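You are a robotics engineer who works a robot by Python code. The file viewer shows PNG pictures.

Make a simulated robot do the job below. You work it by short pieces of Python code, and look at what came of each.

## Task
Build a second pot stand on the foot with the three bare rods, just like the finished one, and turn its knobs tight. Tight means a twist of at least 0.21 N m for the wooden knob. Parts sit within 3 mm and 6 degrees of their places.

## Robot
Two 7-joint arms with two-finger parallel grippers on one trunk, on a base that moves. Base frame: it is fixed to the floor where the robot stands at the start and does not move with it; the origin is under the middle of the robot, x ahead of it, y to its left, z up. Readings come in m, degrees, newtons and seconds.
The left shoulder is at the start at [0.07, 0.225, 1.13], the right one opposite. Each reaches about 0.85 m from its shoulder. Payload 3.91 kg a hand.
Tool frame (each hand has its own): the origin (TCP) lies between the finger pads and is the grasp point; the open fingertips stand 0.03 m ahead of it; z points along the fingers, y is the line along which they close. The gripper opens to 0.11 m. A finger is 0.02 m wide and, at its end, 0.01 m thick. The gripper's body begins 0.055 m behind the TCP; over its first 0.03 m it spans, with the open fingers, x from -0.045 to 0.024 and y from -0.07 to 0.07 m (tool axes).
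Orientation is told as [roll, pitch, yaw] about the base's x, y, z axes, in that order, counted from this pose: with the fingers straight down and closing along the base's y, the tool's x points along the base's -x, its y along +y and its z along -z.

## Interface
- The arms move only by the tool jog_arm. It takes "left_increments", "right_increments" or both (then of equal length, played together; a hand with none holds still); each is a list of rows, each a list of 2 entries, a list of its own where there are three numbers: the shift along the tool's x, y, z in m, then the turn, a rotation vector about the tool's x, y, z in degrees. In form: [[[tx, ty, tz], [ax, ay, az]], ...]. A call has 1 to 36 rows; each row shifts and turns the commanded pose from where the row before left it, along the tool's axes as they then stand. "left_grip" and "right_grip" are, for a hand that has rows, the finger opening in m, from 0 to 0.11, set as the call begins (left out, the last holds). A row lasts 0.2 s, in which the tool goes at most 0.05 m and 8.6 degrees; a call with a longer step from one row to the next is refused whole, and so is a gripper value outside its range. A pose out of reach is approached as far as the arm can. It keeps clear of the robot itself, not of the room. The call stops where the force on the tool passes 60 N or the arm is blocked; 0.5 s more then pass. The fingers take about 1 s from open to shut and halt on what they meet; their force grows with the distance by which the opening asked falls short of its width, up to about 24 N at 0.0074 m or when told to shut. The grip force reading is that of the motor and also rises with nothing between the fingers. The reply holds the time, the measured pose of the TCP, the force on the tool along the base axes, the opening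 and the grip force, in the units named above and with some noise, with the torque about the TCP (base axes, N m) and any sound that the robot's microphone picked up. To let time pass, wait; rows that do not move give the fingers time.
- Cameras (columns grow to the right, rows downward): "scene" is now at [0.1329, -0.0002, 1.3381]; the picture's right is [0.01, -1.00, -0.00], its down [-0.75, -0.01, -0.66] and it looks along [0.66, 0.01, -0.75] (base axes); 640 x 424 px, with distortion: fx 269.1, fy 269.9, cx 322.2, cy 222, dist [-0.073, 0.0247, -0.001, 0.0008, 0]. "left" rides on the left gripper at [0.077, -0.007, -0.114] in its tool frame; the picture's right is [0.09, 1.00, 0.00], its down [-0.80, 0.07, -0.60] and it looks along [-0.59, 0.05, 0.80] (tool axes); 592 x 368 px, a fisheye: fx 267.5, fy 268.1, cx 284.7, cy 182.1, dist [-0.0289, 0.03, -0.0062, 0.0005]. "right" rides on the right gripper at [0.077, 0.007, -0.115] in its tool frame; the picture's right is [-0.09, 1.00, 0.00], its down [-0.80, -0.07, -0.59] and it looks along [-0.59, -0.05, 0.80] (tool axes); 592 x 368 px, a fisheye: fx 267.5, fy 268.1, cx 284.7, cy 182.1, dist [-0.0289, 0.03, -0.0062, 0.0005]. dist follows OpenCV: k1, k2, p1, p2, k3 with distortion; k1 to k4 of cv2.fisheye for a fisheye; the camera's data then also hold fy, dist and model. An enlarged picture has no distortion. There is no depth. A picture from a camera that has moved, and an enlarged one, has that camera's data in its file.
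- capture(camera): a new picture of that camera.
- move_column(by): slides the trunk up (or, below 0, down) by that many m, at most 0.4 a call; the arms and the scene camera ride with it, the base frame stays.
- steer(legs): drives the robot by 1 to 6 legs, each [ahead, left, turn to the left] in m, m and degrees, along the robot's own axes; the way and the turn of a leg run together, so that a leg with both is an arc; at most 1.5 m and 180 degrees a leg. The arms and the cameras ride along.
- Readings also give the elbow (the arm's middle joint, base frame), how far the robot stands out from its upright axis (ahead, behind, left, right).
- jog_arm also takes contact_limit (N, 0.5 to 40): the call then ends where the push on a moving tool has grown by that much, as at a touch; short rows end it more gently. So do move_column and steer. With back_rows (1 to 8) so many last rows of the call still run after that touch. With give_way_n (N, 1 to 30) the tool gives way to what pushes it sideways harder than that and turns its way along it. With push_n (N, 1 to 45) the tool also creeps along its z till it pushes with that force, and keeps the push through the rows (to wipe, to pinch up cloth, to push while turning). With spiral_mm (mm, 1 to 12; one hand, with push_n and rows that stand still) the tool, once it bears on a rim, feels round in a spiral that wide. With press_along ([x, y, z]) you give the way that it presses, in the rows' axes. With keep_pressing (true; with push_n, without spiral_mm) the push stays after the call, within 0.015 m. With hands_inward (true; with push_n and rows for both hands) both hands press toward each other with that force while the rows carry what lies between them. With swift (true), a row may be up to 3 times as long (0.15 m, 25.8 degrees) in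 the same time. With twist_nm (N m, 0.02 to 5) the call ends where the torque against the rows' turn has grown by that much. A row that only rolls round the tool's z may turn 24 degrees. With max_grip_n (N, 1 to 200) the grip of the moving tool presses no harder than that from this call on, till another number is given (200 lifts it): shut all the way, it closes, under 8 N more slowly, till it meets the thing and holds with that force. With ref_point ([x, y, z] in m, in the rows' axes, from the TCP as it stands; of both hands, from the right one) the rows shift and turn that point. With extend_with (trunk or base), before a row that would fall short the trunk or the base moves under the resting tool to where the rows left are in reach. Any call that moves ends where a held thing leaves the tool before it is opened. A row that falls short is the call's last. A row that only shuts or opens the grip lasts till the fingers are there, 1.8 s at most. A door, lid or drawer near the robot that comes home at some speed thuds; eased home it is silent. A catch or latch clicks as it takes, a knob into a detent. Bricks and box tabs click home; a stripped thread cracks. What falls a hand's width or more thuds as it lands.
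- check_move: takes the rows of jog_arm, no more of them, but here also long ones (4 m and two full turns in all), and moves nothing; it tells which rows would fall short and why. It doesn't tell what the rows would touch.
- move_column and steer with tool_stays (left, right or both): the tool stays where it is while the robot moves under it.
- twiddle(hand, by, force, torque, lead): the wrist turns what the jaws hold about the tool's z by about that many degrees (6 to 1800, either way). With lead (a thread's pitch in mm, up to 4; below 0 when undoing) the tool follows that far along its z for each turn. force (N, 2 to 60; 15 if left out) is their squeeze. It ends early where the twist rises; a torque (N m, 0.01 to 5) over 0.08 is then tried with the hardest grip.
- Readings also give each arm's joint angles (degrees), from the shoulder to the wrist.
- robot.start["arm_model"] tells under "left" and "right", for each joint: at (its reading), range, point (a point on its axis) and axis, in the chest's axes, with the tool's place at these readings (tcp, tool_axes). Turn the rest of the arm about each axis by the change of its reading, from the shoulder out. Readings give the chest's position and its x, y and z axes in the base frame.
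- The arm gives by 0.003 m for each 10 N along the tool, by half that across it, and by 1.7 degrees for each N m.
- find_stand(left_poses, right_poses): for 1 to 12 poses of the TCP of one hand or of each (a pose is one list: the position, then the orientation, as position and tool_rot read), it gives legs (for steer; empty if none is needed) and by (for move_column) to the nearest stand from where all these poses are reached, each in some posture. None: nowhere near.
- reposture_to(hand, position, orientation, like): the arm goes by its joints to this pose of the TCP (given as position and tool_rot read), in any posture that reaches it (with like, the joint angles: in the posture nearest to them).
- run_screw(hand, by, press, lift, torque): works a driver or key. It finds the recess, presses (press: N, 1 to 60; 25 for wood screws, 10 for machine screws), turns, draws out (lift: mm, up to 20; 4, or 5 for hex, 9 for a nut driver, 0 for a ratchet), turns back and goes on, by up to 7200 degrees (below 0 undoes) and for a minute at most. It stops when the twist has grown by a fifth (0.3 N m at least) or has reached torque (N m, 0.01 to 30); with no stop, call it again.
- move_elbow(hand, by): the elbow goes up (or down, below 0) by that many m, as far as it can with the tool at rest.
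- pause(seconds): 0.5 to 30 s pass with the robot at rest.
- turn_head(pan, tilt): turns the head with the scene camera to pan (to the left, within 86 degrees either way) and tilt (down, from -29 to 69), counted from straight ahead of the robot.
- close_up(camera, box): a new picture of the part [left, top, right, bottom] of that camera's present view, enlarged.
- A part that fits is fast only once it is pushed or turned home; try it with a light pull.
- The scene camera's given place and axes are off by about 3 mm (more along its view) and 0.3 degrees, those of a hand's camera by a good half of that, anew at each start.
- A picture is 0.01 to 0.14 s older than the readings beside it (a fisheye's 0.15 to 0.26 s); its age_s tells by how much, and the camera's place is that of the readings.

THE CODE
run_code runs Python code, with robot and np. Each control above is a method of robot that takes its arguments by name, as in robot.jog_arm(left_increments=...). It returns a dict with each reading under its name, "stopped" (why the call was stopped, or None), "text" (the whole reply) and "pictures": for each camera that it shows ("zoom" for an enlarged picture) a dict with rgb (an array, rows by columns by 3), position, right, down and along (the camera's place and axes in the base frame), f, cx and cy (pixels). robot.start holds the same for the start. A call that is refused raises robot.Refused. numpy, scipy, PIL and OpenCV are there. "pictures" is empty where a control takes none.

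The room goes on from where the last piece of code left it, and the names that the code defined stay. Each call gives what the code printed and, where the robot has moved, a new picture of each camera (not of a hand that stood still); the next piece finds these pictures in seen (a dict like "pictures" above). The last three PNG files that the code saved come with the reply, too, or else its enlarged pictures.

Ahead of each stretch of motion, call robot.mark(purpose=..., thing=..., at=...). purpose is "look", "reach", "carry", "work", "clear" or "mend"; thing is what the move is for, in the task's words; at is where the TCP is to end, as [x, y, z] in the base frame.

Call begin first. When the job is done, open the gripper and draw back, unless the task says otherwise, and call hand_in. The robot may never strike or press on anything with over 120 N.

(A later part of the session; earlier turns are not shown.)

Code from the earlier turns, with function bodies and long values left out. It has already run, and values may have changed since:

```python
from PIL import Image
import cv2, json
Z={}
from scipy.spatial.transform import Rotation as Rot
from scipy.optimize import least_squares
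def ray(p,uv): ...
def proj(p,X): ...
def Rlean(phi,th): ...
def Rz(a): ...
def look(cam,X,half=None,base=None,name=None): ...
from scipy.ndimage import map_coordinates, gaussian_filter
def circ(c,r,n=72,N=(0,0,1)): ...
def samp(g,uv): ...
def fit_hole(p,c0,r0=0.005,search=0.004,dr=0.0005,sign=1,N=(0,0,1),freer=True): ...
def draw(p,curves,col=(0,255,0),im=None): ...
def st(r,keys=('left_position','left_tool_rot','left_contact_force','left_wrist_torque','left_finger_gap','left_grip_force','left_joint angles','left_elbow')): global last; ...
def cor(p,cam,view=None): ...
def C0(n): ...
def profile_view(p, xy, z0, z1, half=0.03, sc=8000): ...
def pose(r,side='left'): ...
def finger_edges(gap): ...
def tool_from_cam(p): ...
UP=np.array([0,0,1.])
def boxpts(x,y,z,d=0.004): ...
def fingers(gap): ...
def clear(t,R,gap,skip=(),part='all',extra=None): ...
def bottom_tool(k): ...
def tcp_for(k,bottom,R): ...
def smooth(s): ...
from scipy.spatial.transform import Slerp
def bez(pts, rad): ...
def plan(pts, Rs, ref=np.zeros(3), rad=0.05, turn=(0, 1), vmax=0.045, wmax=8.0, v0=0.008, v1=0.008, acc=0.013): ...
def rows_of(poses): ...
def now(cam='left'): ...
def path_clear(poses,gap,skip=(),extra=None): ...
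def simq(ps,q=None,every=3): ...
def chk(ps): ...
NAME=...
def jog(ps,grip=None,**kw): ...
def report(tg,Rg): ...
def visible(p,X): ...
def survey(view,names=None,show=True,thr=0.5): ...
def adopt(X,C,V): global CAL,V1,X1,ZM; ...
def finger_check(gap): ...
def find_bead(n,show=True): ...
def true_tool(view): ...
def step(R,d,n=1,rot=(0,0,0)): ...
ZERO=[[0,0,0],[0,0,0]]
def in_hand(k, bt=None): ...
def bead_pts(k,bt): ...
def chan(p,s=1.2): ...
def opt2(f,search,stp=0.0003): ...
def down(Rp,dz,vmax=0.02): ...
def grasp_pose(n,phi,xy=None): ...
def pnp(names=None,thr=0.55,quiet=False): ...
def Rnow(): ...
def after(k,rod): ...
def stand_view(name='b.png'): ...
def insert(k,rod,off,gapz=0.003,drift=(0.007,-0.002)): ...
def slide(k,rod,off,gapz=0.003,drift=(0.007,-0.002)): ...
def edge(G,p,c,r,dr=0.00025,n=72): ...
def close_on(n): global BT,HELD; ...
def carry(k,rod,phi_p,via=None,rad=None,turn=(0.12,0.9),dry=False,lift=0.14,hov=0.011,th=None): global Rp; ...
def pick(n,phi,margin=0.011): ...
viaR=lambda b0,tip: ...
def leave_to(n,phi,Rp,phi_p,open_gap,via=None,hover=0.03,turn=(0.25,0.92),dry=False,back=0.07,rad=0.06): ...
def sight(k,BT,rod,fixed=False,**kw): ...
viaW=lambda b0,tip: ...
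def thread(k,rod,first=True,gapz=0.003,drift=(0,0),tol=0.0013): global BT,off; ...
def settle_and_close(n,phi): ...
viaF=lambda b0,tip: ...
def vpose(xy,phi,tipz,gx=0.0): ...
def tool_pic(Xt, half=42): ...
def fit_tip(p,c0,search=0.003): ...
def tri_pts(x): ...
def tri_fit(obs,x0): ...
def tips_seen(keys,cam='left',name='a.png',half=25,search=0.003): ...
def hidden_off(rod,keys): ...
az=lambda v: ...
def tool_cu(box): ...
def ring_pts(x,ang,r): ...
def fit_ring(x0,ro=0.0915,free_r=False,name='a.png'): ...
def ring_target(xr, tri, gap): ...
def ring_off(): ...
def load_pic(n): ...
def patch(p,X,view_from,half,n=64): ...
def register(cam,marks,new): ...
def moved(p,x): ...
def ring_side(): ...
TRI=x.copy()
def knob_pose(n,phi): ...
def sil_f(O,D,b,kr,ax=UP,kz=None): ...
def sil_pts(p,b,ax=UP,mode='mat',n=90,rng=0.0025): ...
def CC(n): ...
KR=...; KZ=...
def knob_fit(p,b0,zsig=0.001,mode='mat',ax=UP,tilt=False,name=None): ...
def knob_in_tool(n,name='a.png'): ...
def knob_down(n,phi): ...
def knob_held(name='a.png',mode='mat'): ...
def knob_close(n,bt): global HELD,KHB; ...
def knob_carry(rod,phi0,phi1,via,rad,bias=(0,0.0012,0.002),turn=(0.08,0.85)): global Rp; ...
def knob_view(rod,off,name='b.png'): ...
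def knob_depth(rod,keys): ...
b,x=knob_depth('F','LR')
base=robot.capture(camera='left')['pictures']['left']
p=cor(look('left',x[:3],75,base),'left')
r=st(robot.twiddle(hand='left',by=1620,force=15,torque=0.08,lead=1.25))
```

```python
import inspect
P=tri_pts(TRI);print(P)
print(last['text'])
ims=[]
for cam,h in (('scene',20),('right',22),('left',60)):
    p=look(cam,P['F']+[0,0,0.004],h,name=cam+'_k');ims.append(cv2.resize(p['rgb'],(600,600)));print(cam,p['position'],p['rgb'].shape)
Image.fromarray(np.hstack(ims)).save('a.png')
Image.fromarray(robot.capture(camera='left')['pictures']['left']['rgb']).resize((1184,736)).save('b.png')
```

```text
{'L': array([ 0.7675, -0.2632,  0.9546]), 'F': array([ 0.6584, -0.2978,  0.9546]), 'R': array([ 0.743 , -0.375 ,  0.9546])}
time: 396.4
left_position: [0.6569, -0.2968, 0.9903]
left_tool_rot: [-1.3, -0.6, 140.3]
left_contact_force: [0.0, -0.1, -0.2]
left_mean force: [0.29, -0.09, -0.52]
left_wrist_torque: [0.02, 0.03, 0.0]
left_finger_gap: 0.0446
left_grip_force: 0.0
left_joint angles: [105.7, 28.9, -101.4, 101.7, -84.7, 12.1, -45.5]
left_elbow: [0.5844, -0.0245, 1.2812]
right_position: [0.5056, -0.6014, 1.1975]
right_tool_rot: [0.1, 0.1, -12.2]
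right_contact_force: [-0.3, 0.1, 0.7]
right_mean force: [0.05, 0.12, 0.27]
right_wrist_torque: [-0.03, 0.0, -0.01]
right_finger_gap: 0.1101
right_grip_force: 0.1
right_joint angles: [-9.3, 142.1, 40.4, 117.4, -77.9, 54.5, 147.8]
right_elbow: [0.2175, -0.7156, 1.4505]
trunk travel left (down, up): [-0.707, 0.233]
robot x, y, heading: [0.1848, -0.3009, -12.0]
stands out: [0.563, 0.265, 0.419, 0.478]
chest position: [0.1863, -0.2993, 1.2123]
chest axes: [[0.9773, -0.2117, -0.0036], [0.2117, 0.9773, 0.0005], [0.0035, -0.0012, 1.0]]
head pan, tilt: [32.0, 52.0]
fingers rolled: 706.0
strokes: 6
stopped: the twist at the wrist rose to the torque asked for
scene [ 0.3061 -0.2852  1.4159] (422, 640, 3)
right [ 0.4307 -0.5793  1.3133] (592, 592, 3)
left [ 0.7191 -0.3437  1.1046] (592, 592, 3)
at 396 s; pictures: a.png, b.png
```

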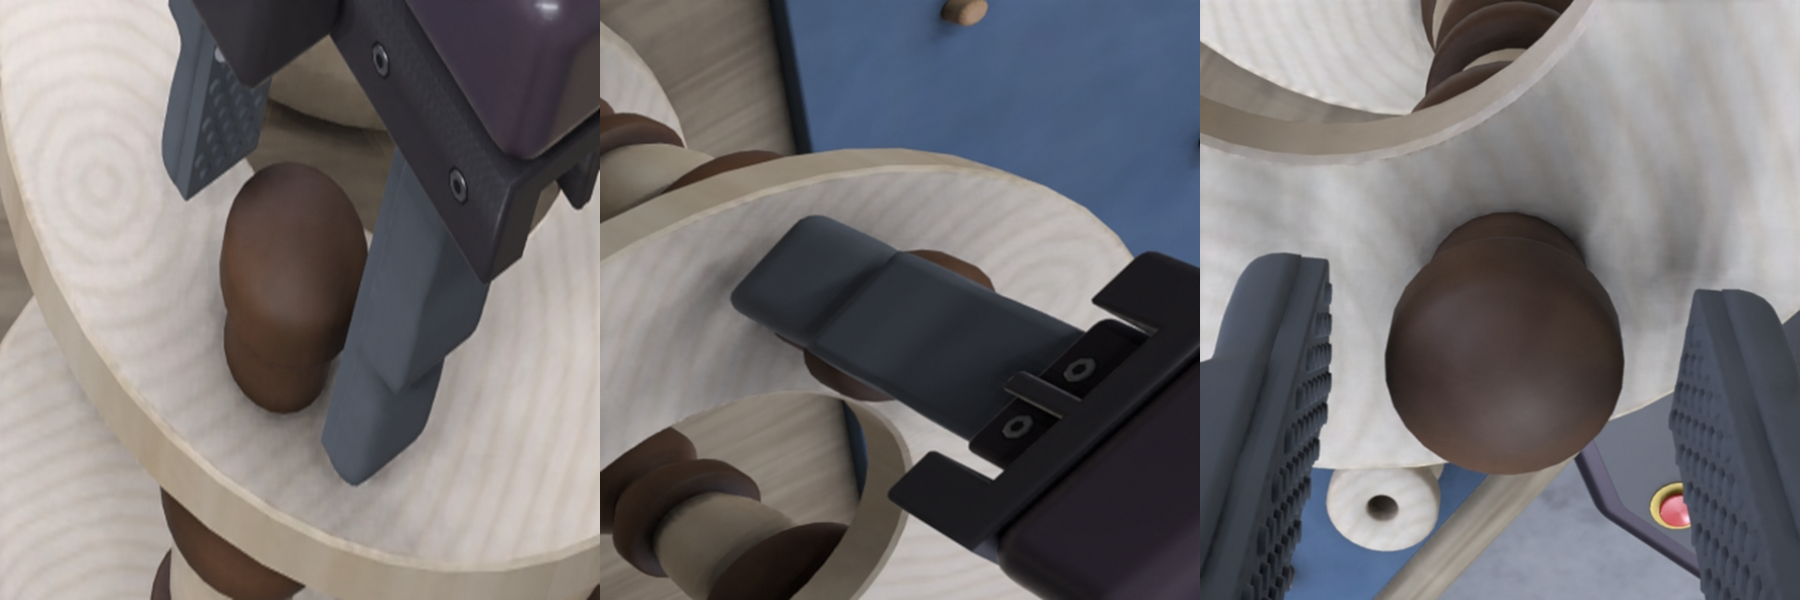

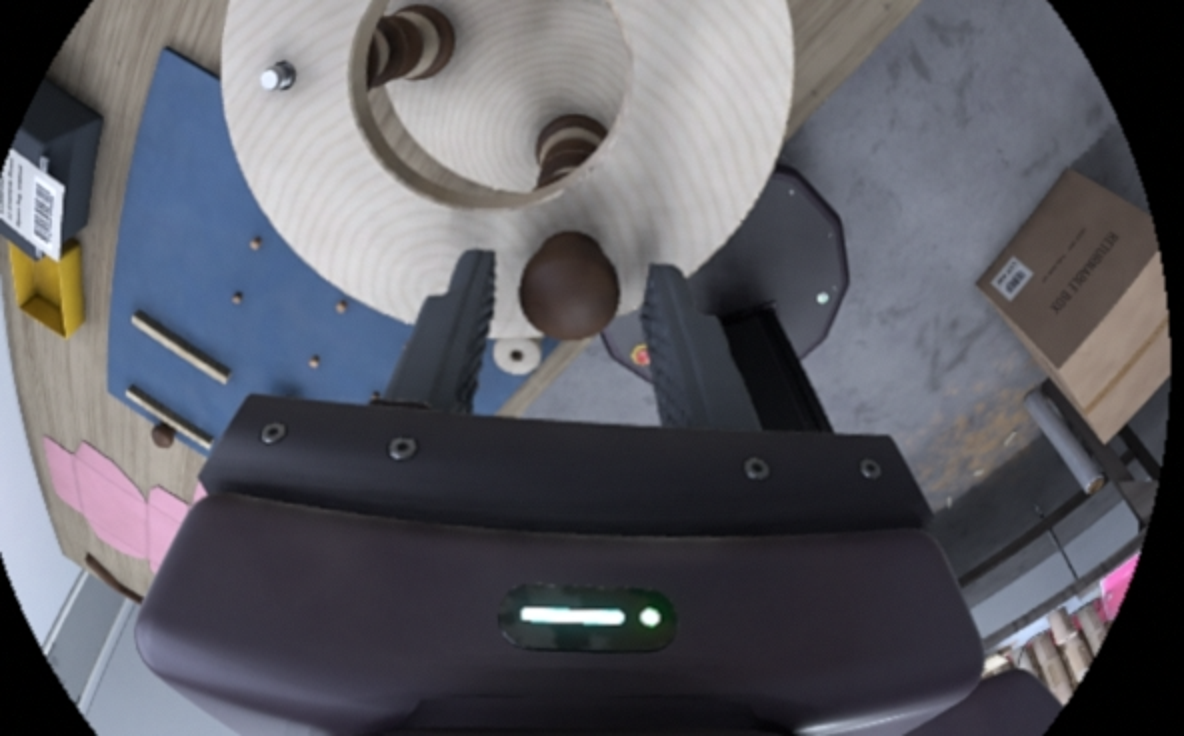

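```python
print(KZ,KR)
p=look('scene',[0.73,-0.30,0.94],55,name='sv');Image.fromarray(p['rgb']).resize((1280,844)).save('a.png')
p=look('right',[0.73,-0.30,0.94],55,name='rv');Image.fromarray(p['rgb']).resize((900,900)).save('b.png')
```

```text
[0.     0.0119 0.0121 0.0161 0.0201 0.0241 0.0282 0.0312 0.0332] [0.0112 0.0113 0.0131 0.0147 0.0149 0.0144 0.0103 0.0068 0.002 ]
at 396 s; pictures: a.png, b.png
```

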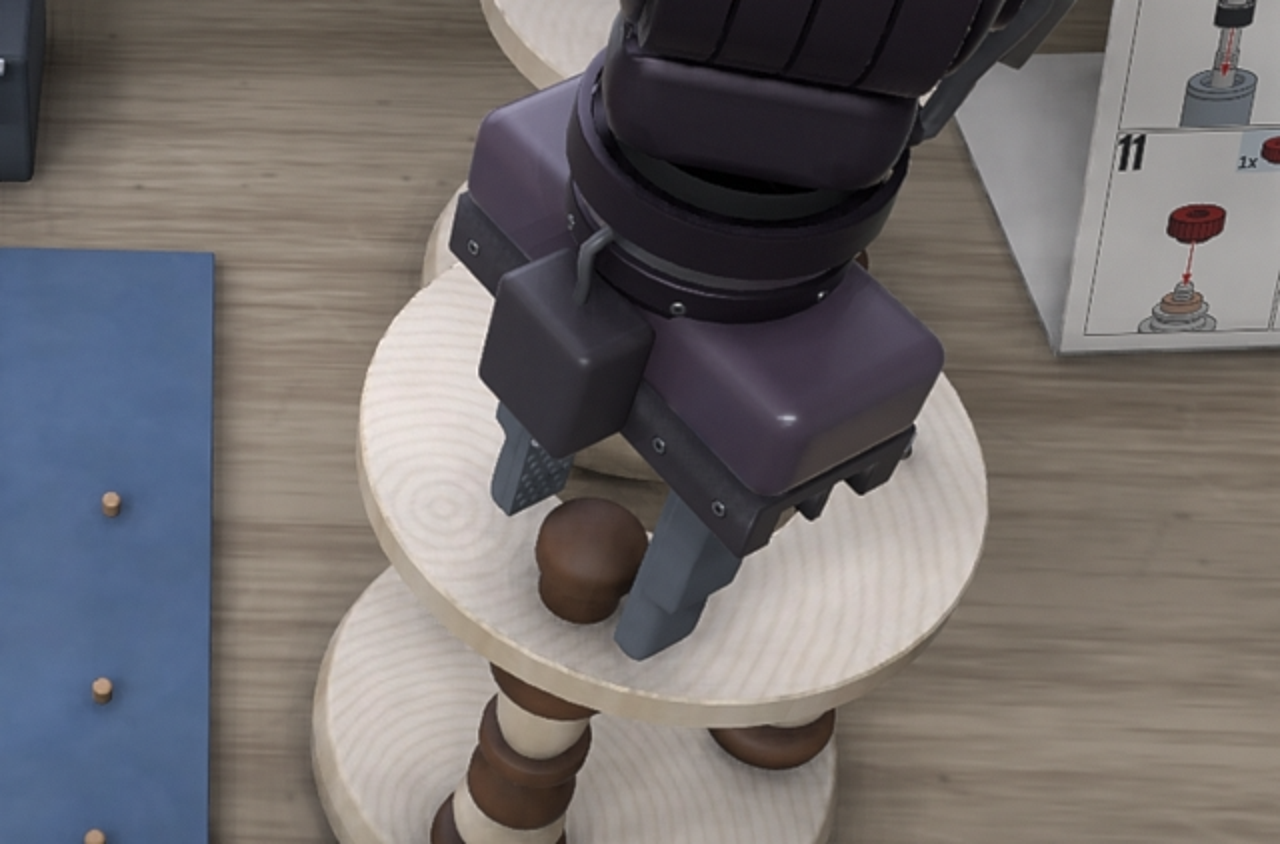

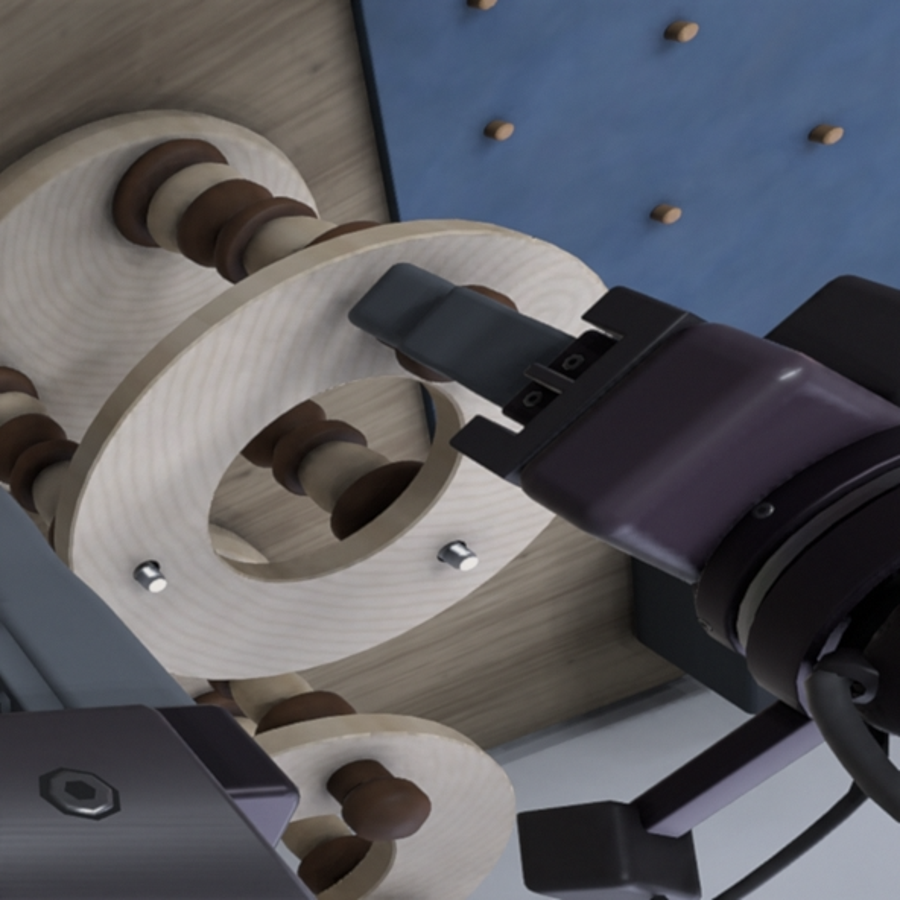

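```python
obsR,baseR=tips_seen(['L','R'],'right','b.png',half=14,search=0.004)
xr,c=tri_fit(obsR,TRI);print('right',((xr-TRI)*[1000,1000,1000,57.3]).round(2),c)
for i in range(2): b,x=knob_depth('F',['L'])
# scene camera: knob against ring's outer edge
p=cor(look('scene',P['F']+[0.03,0,0],40),'scene')
c0=np.r_[TRI[:2],0.946]
for r0 in (0.1,0.105,0.11):
    cc,rr,s=fit_hole(p,c0,r0,0.005,0.0008,-1);print(r0,((cc-c0)*1000).round(1),round(rr,4),round(s,3))
```

```text
L [0.53 2.25 0.  ] 0.38
R [0.11 1.65 0.  ] 0.44
right [-1.25  0.74  1.74 -0.12] 0.3425142781467637
L [-1.41  1.28  0.  ] 0.58
depth on rod mm 7.47 n 104 8.0 knob bottom in tool [ 1.3 -0.7 44. ] stand [-1.23  0.99  0.15  0.27]
L [-1.41  1.28  0.  ] 0.58
depth on rod mm 7.47 n 105 8.1 knob bottom in tool [ 1.3 -0.7 44. ] stand [-1.23  0.99  0.15  0.27]
0.1 [-2.6 -6.3  0. ] 0.0999 0.11
0.105 [5.7 0.6 0. ] 0.1065 0.069
0.11 [ 2.1 -4.3  0. ] 0.1104 0.017
at 396 s; pictures: b.png, a.png, c.png
```

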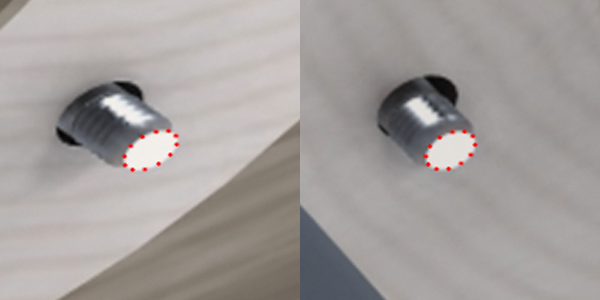

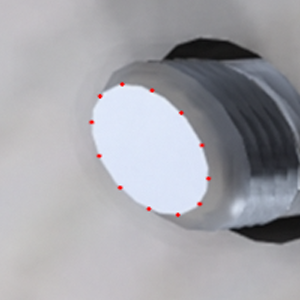

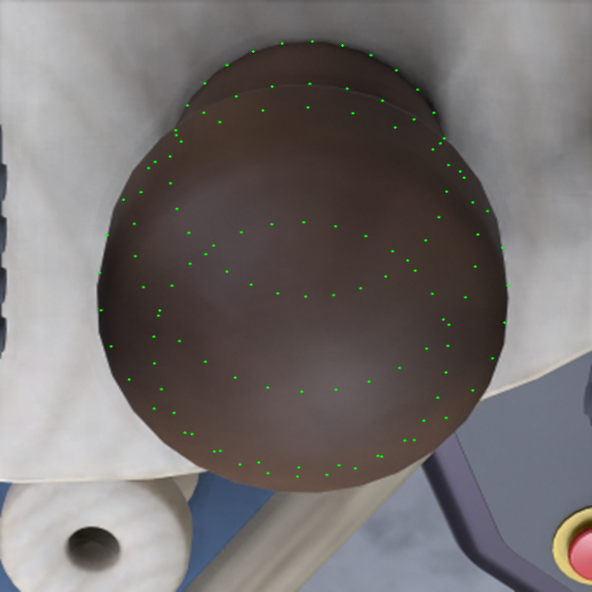

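```python
robot.mark(purpose='work',thing=NAME['k'],at=[0.6575,-0.297,0.988])
r=st(robot.move_elbow(hand='left',by=0.05));print(r['text'])
```

```text
t 397.5 stopped: None | position=[0.6571, -0.2968, 0.9902] tool_rot=[-1.3, -0.6, 140.3] contact_force=[1.0, 0.0, 0.1] wrist_torque=[-0.03, 0.0, -0.01] finger_gap=0.0446 grip_force=0.1 joint angles=[117.7, 25.6, -116.7, 104.2, -71.7, 20.2, -41.5] elbow=[0.5667, -0.036, 1.3369]
time: 397.5
left_position: [0.6571, -0.2968, 0.9902]
left_tool_rot: [-1.3, -0.6, 140.3]
left_contact_force: [1.0, 0.0, 0.1]
left_wrist_torque: [-0.03, 0.0, -0.01]
left_finger_gap: 0.0446
left_grip_force: 0.1
left_joint angles: [117.7, 25.6, -116.7, 104.2, -71.7, 20.2, -41.5]
left_elbow: [0.5667, -0.036, 1.3369]
right_position: [0.5058, -0.6015, 1.1973]
right_tool_rot: [0.1, 0.1, -12.2]
right_contact_force: [0.3, 0.1, -0.3]
right_wrist_torque: [0.01, -0.01, -0.01]
right_finger_gap: 0.1101
right_grip_force: 0.1
right_joint angles: [-9.5, 142.0, 40.4, 117.6, -77.8, 54.3, 148.0]
right_elbow: [0.2209, -0.7117, 1.453]
trunk travel left (down, up): [-0.707, 0.233]
robot x, y, heading: [0.1848, -0.3009, -12.0]
stands out: [0.563, 0.265, 0.41, 0.478]
chest position: [0.1855, -0.2994, 1.2137]
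chest axes: [[0.9773, -0.2117, -0.0037], [0.2117, 0.9773, 0.0005], [0.0035, -0.0012, 1.0]]
head pan, tilt: [32.0, 52.0]
at 398 s; pictures: scene
```

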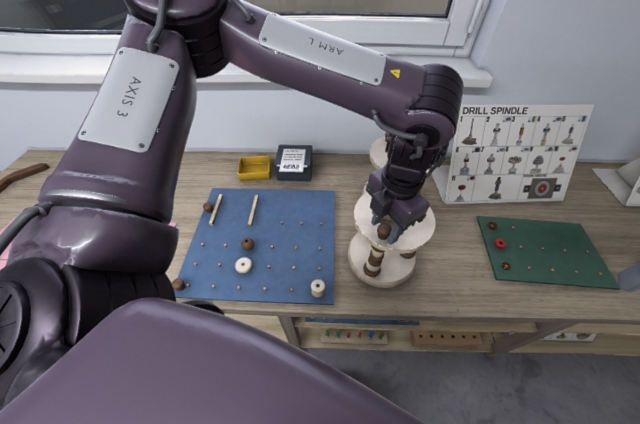

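```python
t,R=Rnow();bt=np.array([0.0013,-0.0007,0.044]);b=t+R@bt
Rg=Rlean(140.3,0);tg=b-Rg@np.array([0.0001,-0.0006,0.0416]);print((tg-t)*1000)
ps=[(t,R),((t+tg)/2,Slerp([0,1],Rot.from_matrix([R,Rg]))(0.5).as_matrix()),(tg,Rg)]
r=jog(ps+[ps[-1]]*2,0.038)
b,x=knob_depth('F',['L'])
```

```text
[ 1.2442  0.3258 -2.3858]
t 398.4 stopped: None | position=[0.6577, -0.2963, 0.9873] tool_rot=[0.0, 0.3, 140.3] contact_force=[0.8, 0.5, -0.6] wrist_torque=[0.03, 0.03, 0.01] finger_gap=0.0376 grip_force=0.0 joint angles=[117.1, 27.0, -116.6, 104.8, -70.5, 19.4, -41.9] elbow=[0.5657, -0.0283, 1.3315]
L [-0.83  0.8   0.  ] 0.59
depth on rod mm 7.07 n 107 8.8 knob bottom in tool [ 0.6 -0.2 40.5] stand [-0.72  0.62  0.1   0.16]
at 398 s; pictures: scene, left, a.png, c.png
```

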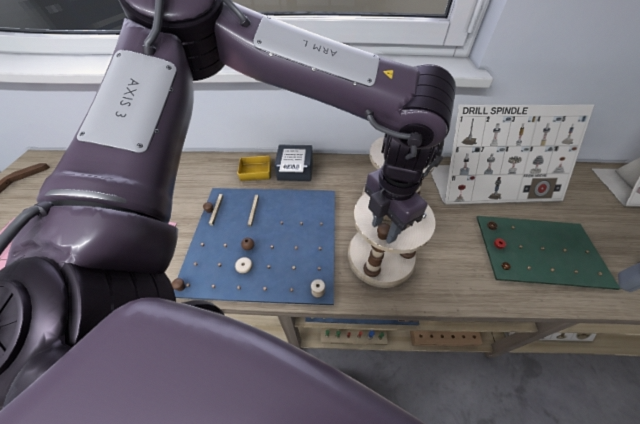

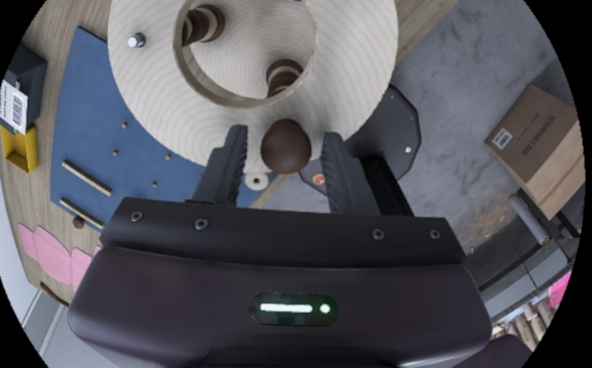

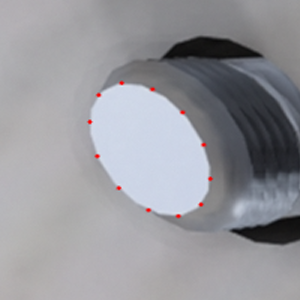

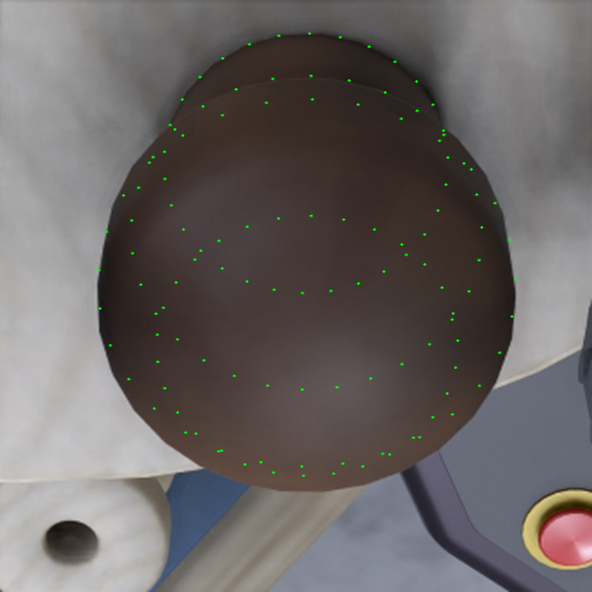

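```python
def stand_now(keys=('L','R')):
    obsR,baseR=tips_seen(list(keys),'right','b.png',half=14,search=0.008);xr_,c=tri_fit(obsR,xr);P1=tri_pts(xr_);P0=tri_pts(xr)
    print('stand moved',{k:((P1[k]-P0[k])*1000).round(1).tolist() for k in P1},'yaw',np.degrees(xr_[3]-xr[3]).round(2));return xr_
r=jog([ZERO,ZERO],0.0,max_grip_n=200)
r=jog([[[0,0,0],[0,0,2.0]]]*8,twist_nm=0.28);print(r['text'][:600])
stand_now()
```

```text
t 399.2 stopped: None | position=[0.6576, -0.2966, 0.9874] tool_rot=[0.1, 0.2, 140.3] contact_force=[-0.9, -0.9, 0.1] wrist_torque=[-0.01, 0.06, 0.02] finger_gap=0.0285 grip_force=23.9 joint angles=[117.1, 27.0, -116.6, 104.6, -70.5, 19.6, -42.0] elbow=[0.5657, -0.0283, 1.3315]
t 402.2 stopped: None | position=[0.6578, -0.2967, 0.9874] tool_rot=[0.3, 0.1, 125.1] contact_force=[-2.6, -0.5, 0.3] wrist_torque=[0.04, 0.02, 0.22] finger_gap=0.0285 grip_force=24.4 joint angles=[118.1, 26.5, -118.0, 104.6, -69.2, 20.5, -57.0] elbow=[0.5634, -0.0313, 1.3361]
time: 402.2
left_position: [0.6578, -0.2967, 0.9874]
left_tool_rot: [0.3, 0.1, 125.1]
left_contact_force: [-2.6, -0.5, 0.3]
left_wrist_torque: [0.04, 0.02, 0.22]
left_finger_gap: 0.0285
left_grip_force: 24.4
left_joint angles: [118.1, 26.5, -118.0, 104.6, -69.2, 20.5, -57.0]
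left_elbow: [0.5634, -0.0313, 1.3361]
right_position: [0.5054, -0.6016, 1.1976]
right_tool_rot: [0.1, 0.1, -12.2]
right_contact_force: [0.4, -0.1, -0.2]
right_wrist_torque: [0.01, 0.02, 0.01]
right_finger_gap: 0.1101
right_grip_force: 0.1
right_joint angles: [-9.5, 142.0, 40.4, 117.5, -77.8, 54.4, 147.9]
right_elbow: [0.22
L [-6.   -6.77  0.  ] 0.46
R [-9.23 -1.45  0.  ] 0.51
stand moved {'L': [5.7, 2.7, -12.9], 'F': [4.5, 7.0, -12.9], 'R': [1.4, 3.8, -12.9]} yaw -2.23
at 402 s; pictures: scene, left, b.png
```

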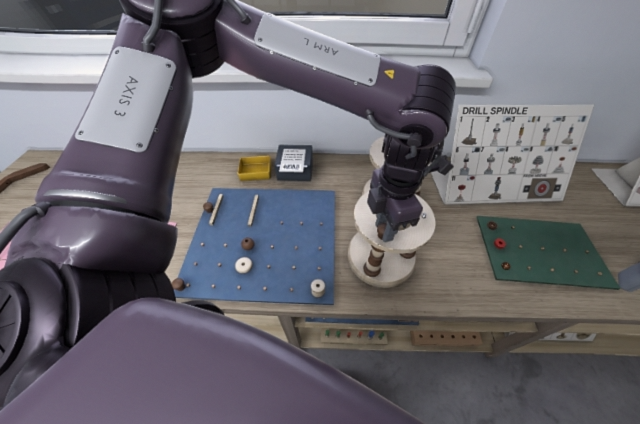

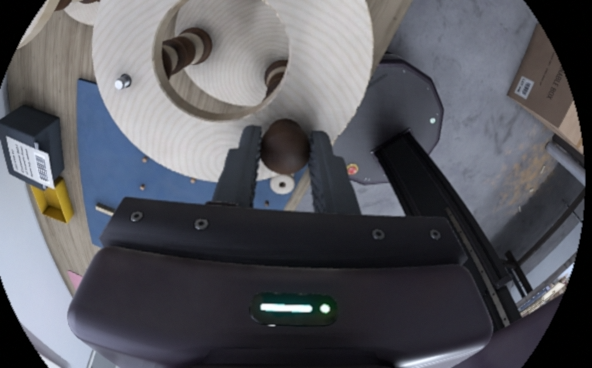

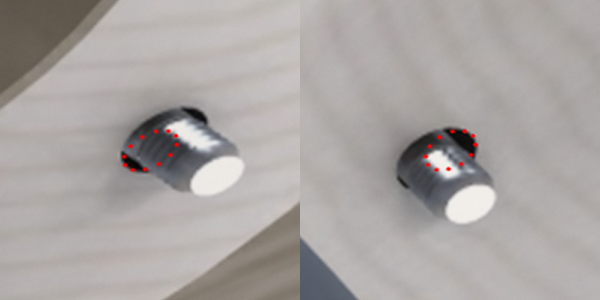

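```python
def stand_now(keys=('L','R'),search=0.004):
    obsR,baseR=tips_seen(list(keys),'right','b.png',half=14,search=search)
    P0=tri_pts(xr);out={}
    for k,p,uv in obsR:
        o,d=ray(p,uv);out[k]=o+d*(P0[k][2]-o[2])/d[2]-P0[k]
    print('moved mm',{k:(v*1000).round(1).tolist() for k,v in out.items()});return out
stand_now(search=0.003)
obs,base=tips_seen(['L']);print(base['position'])
r=robot.capture(camera='left');print(r['text'][:400]);print(r.keys())
```

```text
L [0.86 2.32 0.  ] 0.38
R [0.41 1.71 0.  ] 0.43
moved mm {'L': [0.4, 0.1, 0.0], 'R': [0.3, 0.0, 0.0]}
L [0.98 0.   0.  ] 0.56
[ 0.7089 -0.3556  1.1027]
taken
dict_keys(['stopped', 'text', 'taken', 'pictures'])
at 402 s; pictures: b.png, a.png
```

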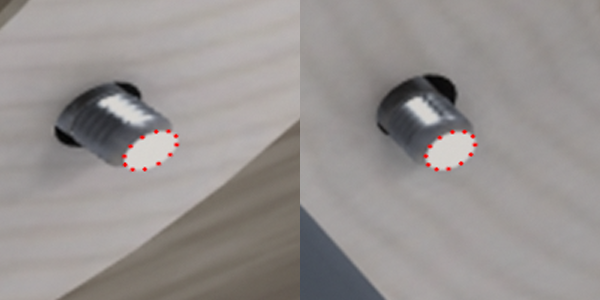

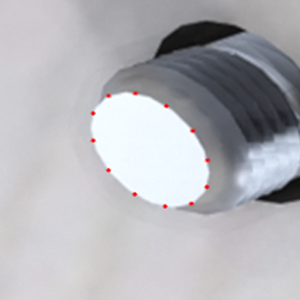

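```python
r=jog([[[0,0,0],[0,0,1.5]]]*6,twist_nm=0.12);print(r['text'][:330])
stand_now(search=0.003)
```

```text
t 404.1 stopped: None | position=[0.6585, -0.2961, 0.9882] tool_rot=[0.2, 0.5, 116.1] contact_force=[-2.0, -2.1, -0.3] wrist_torque=[-0.03, -0.01, 0.22] finger_gap=0.0285 grip_force=23.7 joint angles=[118.8, 26.4, -118.8, 105.0, -68.3, 20.6, -65.5] elbow=[0.5631, -0.0326, 1.3376]
time: 404.1
left_position: [0.6585, -0.2961, 0.9882]
left_tool_rot: [0.2, 0.5, 116.1]
left_contact_force: [-2.0, -2.1, -0.3]
left_wrist_torque: [-0.03, -0.01, 0.22]
left_finger_gap: 0.0285
left_grip_force: 23.7
left_joint angles: [118.8, 26.4, -118.8, 105.0, -68.3, 20.6, -65.5]
left_elbow: [0.5631, -0.0326, 1.3376]
right_positio
L [-1.87  0.2   0.  ] 0.37
R [-2.04  0.23  0.  ] 0.42
moved mm {'L': [-2.4, -2.0, 0.0], 'R': [-2.2, -1.5, 0.0]}
at 404 s; pictures: scene, left, b.png
```

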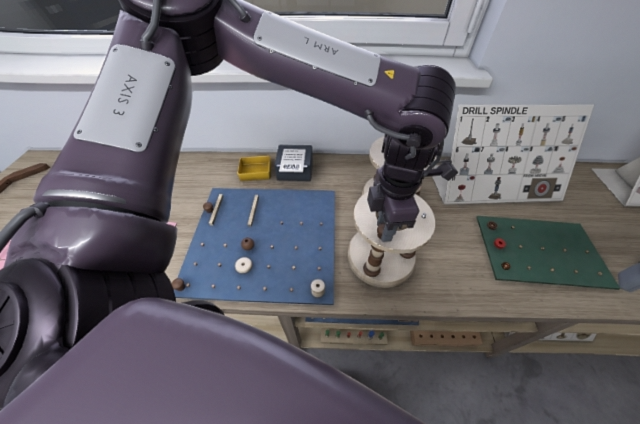

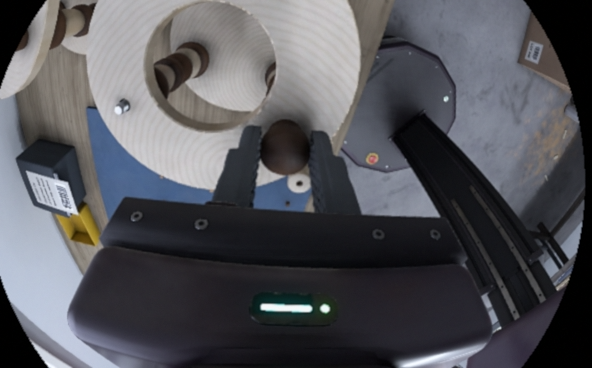

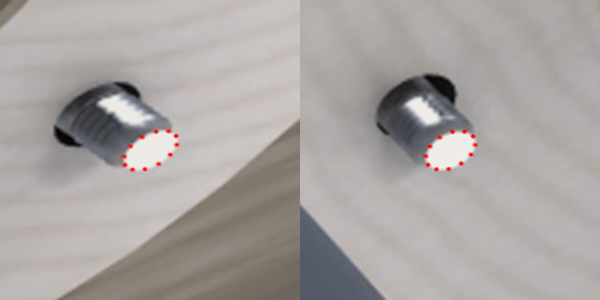

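```python
def torque_mean(n=5):
    T=[];F=[]
    for i in range(n):
        r=robot.pause(seconds=0.5);T.append(r['left_wrist_torque']);F.append(r['left_mean force'])
    global last;last=r
    print('torque z',[q[2] for q in T],'mean',np.mean(T,0).round(3),'F',np.mean(F,0).round(2),r['left_position'],r['left_tool_rot'],r['right_position']);return np.mean(T,0)
torque_mean(6)
stand_now(search=0.003)
b2=robot.capture(camera='right')['pictures']['right'];print(b2['position'],baseR['position'])
Image.fromarray(np.vstack([baseR['rgb'],b2['rgb']])).resize((1184,1472)).save('a.png')
obs,base=tips_seen(['L'],name='c.png')
```

```text
torque z [0.23, 0.18, 0.11, 0.09, 0.11, 0.12] mean [-0.015  0.003  0.14 ] F [-1.2  -2.33  0.03] [0.6585, -0.2961, 0.9882] [0.2, 0.4, 115.7] [0.505, -0.6016, 1.1983]
L [-1.95  0.61  0.  ] 0.37
R [-2.11  0.7   0.  ] 0.43
moved mm {'L': [-2.4, -1.6, 0.0], 'R': [-2.2, -1.0, 0.0]}
[ 0.4309 -0.58    1.3118] [ 0.4307 -0.5793  1.3133]
L [-0.3   0.98  0.  ] 0.55
at 407 s; pictures: scene, b.png, a.png, c.png
```

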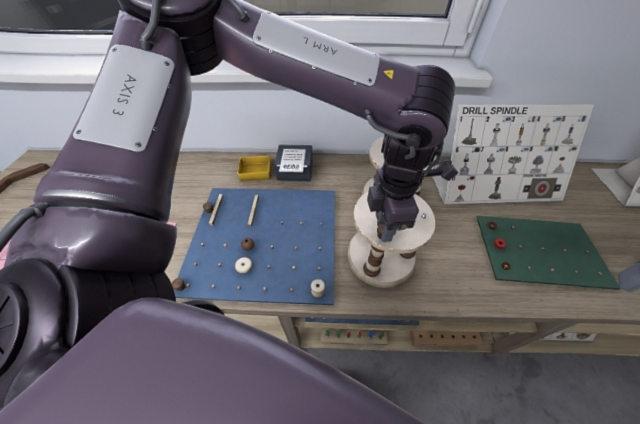

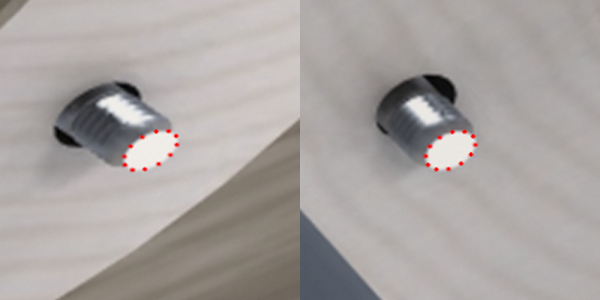

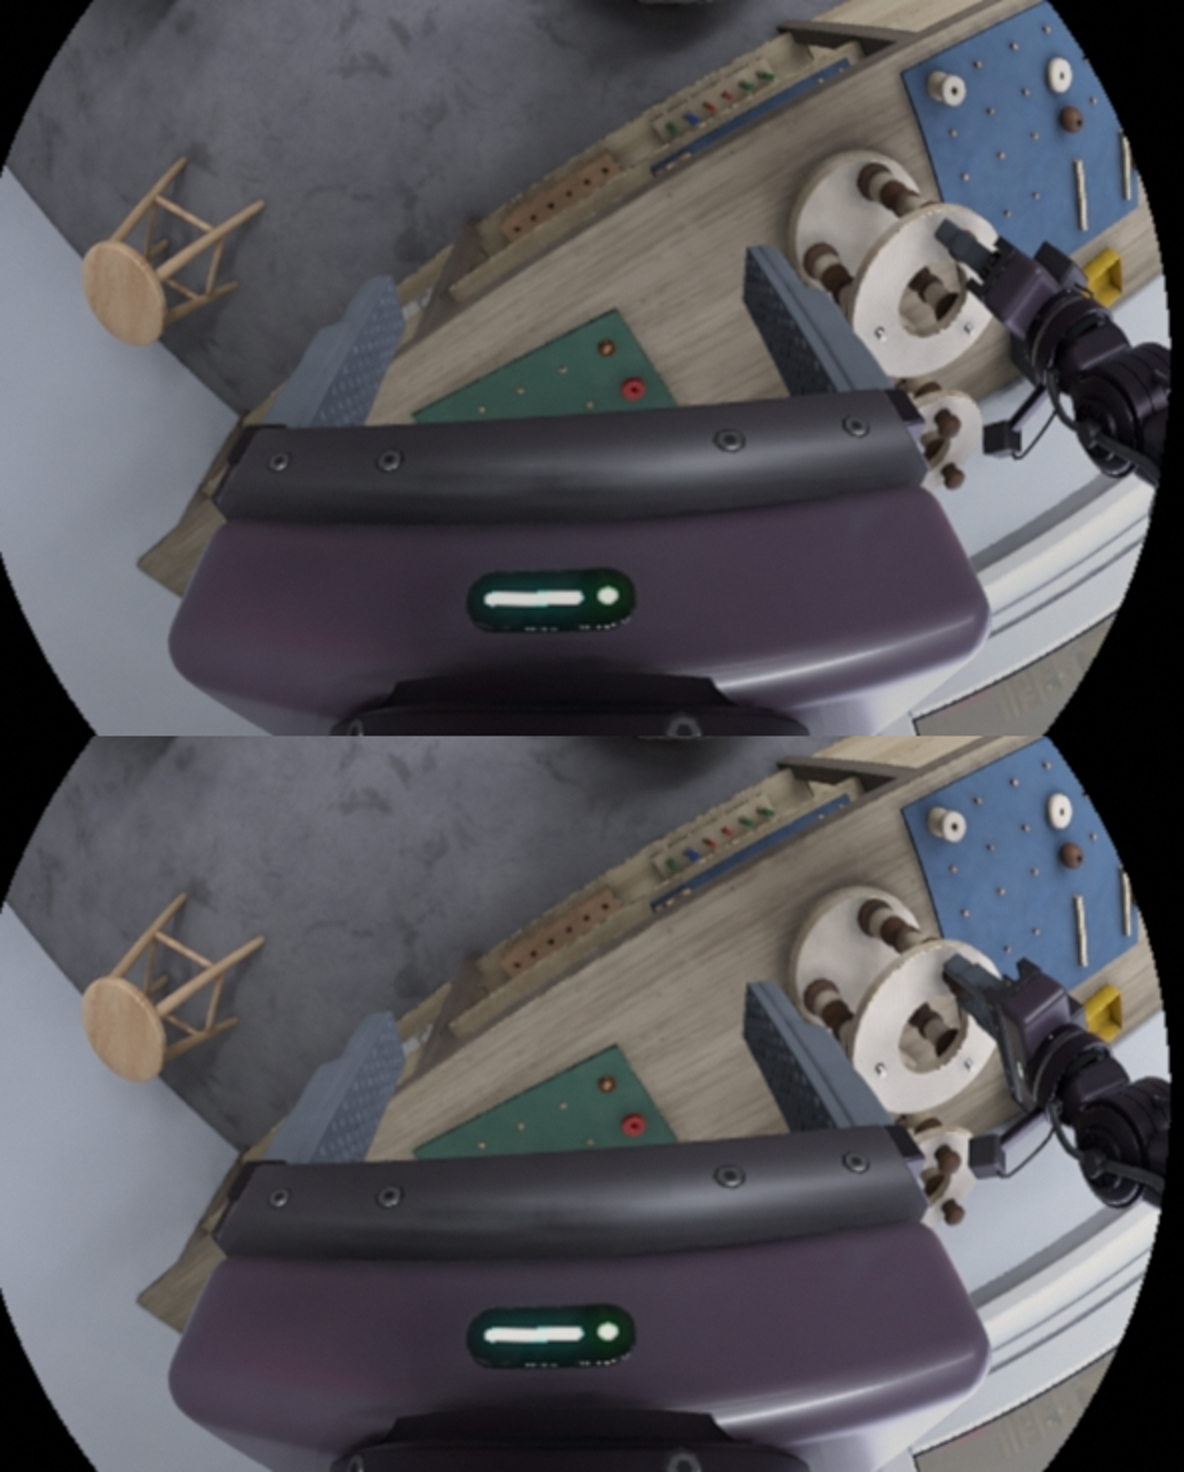

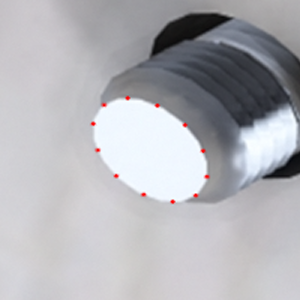

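```python
def unwrap(p,b,Rt,name=None):
    # top-down map of the knob's head in tool axes
    g=np.linspace(-0.0145,0.0145,360);X,Y=np.meshgrid(g,g);r_=np.hypot(X,Y)
    zz=np.interp(r_,KR[4:][::-1],KZ[4:][::-1]*0.97)
    ex=Rt[:,0].copy();ex[2]=0;ex/=np.linalg.norm(ex);ey=np.cross(UP,ex)
    W=b+X[...,None]*ex+Y[...,None]*ey+zz[...,None]*UP
    uv=proj(p,W.reshape(-1,3));im=p['rgb'].astype(float)
    out=np.stack([samp(im[...,c],uv).reshape(X.shape) for c in range(3)],-1);out[r_>0.0143]=0
    return out,r_<0.0135
def knob_b(p,b):
    for rng in (0.003,0.0015):
        uv,D=sil_pts(p,b,UP,'any',120,rng);O=np.tile(p['position'],(len(D),1));b0=b.copy()
        b=least_squares(lambda y:np.r_[sil_f(O,D,y,KR)/0.0003,(y[2]-b0[2])/0.0002],b,loss='cauchy',x_scale=0.001).x
    return b
pa=Z['left_k'];pa=cor(pa,'left');ba=knob_b(pa,np.r_[P['F'][:2]+[-0.0012,0.001],0.947])
base=robot.capture(camera='left')['pictures']['left'];tt,RR=tool_from_cam(base)
pb=cor(look('left',P['F']+[0,0,0.008],36,base),'left');bb=tt+RR@np.array([0.0006,-0.0006,0.0405])
print(ba,bb)
Ua,m=unwrap(pa,ba,Rlean(140.3,0));Ub,m=unwrap(pb,bb,RR)
def hp(U):
    g=np.log(U[...,0]+5)-0.0*np.log(U[...,2]+5);w=m.astype(float)
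    lo=gaussian_filter(g*w,14)/np.maximum(gaussian_filter(w,14),1e-3);return (gaussian_filter(g*w,2)/np.maximum(gaussian_filter(w,2),1e-3)-lo)*w
Ha,Hb=hp(Ua),hp(Ub)
Image.fromarray(np.vstack([np.hstack([np.clip(Ua*2.2,0,255),np.clip(Ub*2.2,0,255)]),np.repeat(np.clip(128+np.hstack([Ha,Hb])*2500,0,255)[...,None],3,2)]).astype(np.uint8)).resize((1100,1100)).save('a.png')
```

```text
[ 0.6576 -0.2968  0.9473] [ 0.6585 -0.2984  0.9482]
at 407 s; pictures: a.png
```

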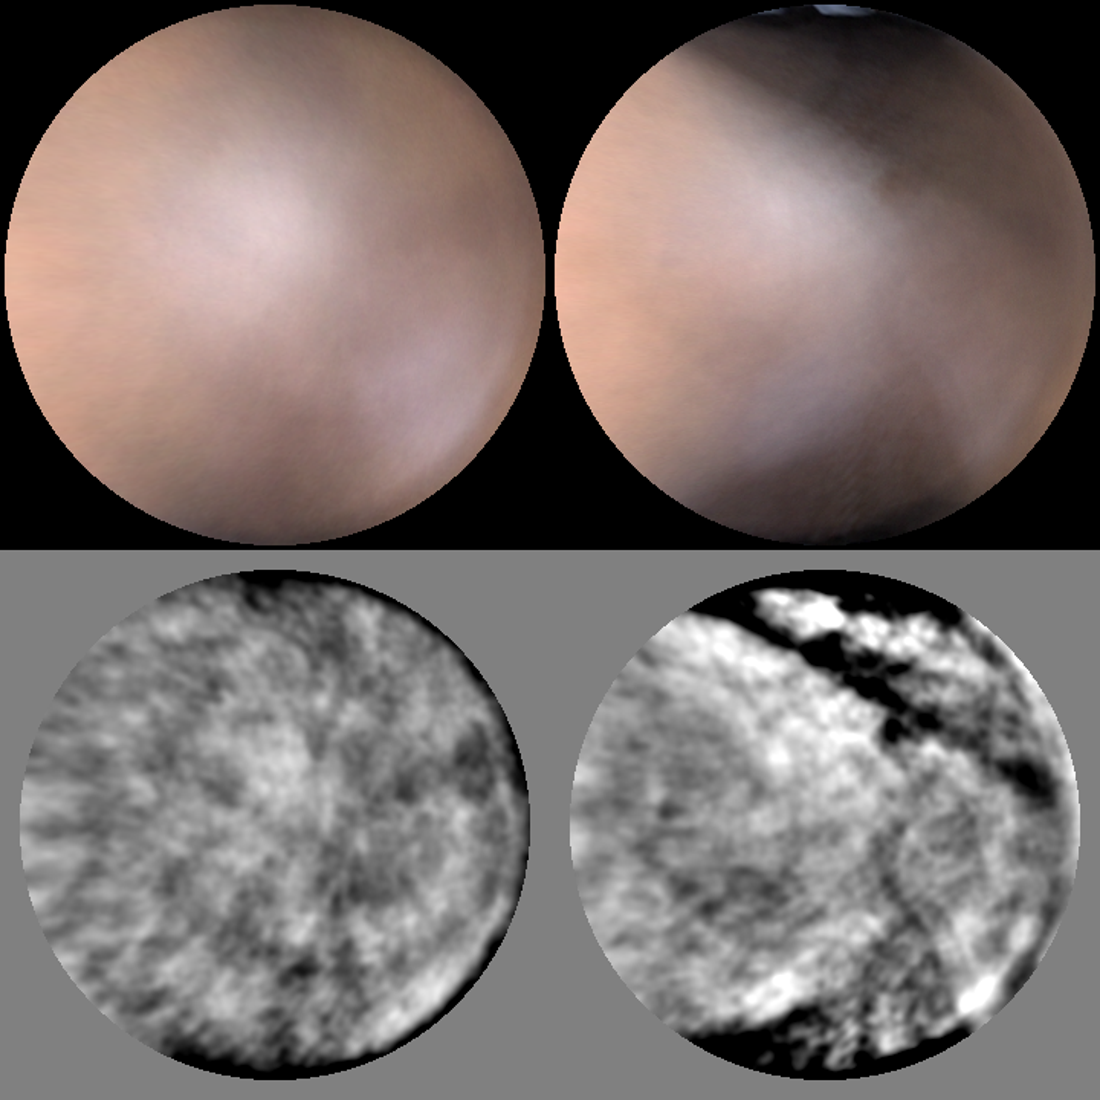

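```python
def kpic():
    base=robot.capture(camera='left')['pictures']['left'];tt,RR=tool_from_cam(base)
    return look('left',tt+RR@np.array([0.0006,-0.0006,0.026]),33,base)
k0=kpic();s0=robot.capture(camera='right')['pictures']['right']
r=jog([[[0,0,0],[0,0,2.0]]]*8,twist_nm=0.2)
k1=kpic();stand_now(search=0.003)
Image.fromarray(np.clip(np.hstack([k0['rgb'],k1['rgb']]).astype(float)*1.6,0,255).astype(np.uint8)).resize((1776,888)).save('a.png')
```

```text
t 408.0 stopped: stopped in row 3 (left hand): the torque grew by the amount asked; the commanded pose is now the measured one | position=[0.6585, -0.2962, 0.9882] tool_rot=[0.2, 0.1, 114.1] contact_force=[1.3, -1.5, 0.3] wrist_torque=[-0.02, -0.05, -0.22] finger_gap=0.0285 grip_force=24.0 joint angles=[119.0, 26.0, -119.0, 104.9, -68.3, 21.0, -67.4] elbow=[0.5636, -0.0331, 1.3408]
L [-1.85 -0.05  0.  ] 0.37
R [-2.16  0.33  0.  ] 0.42
moved mm {'L': [-2.3, -2.2, 0.0], 'R': [-2.3, -1.4, 0.0]}
at 408 s; pictures: scene, b.png, a.png
```

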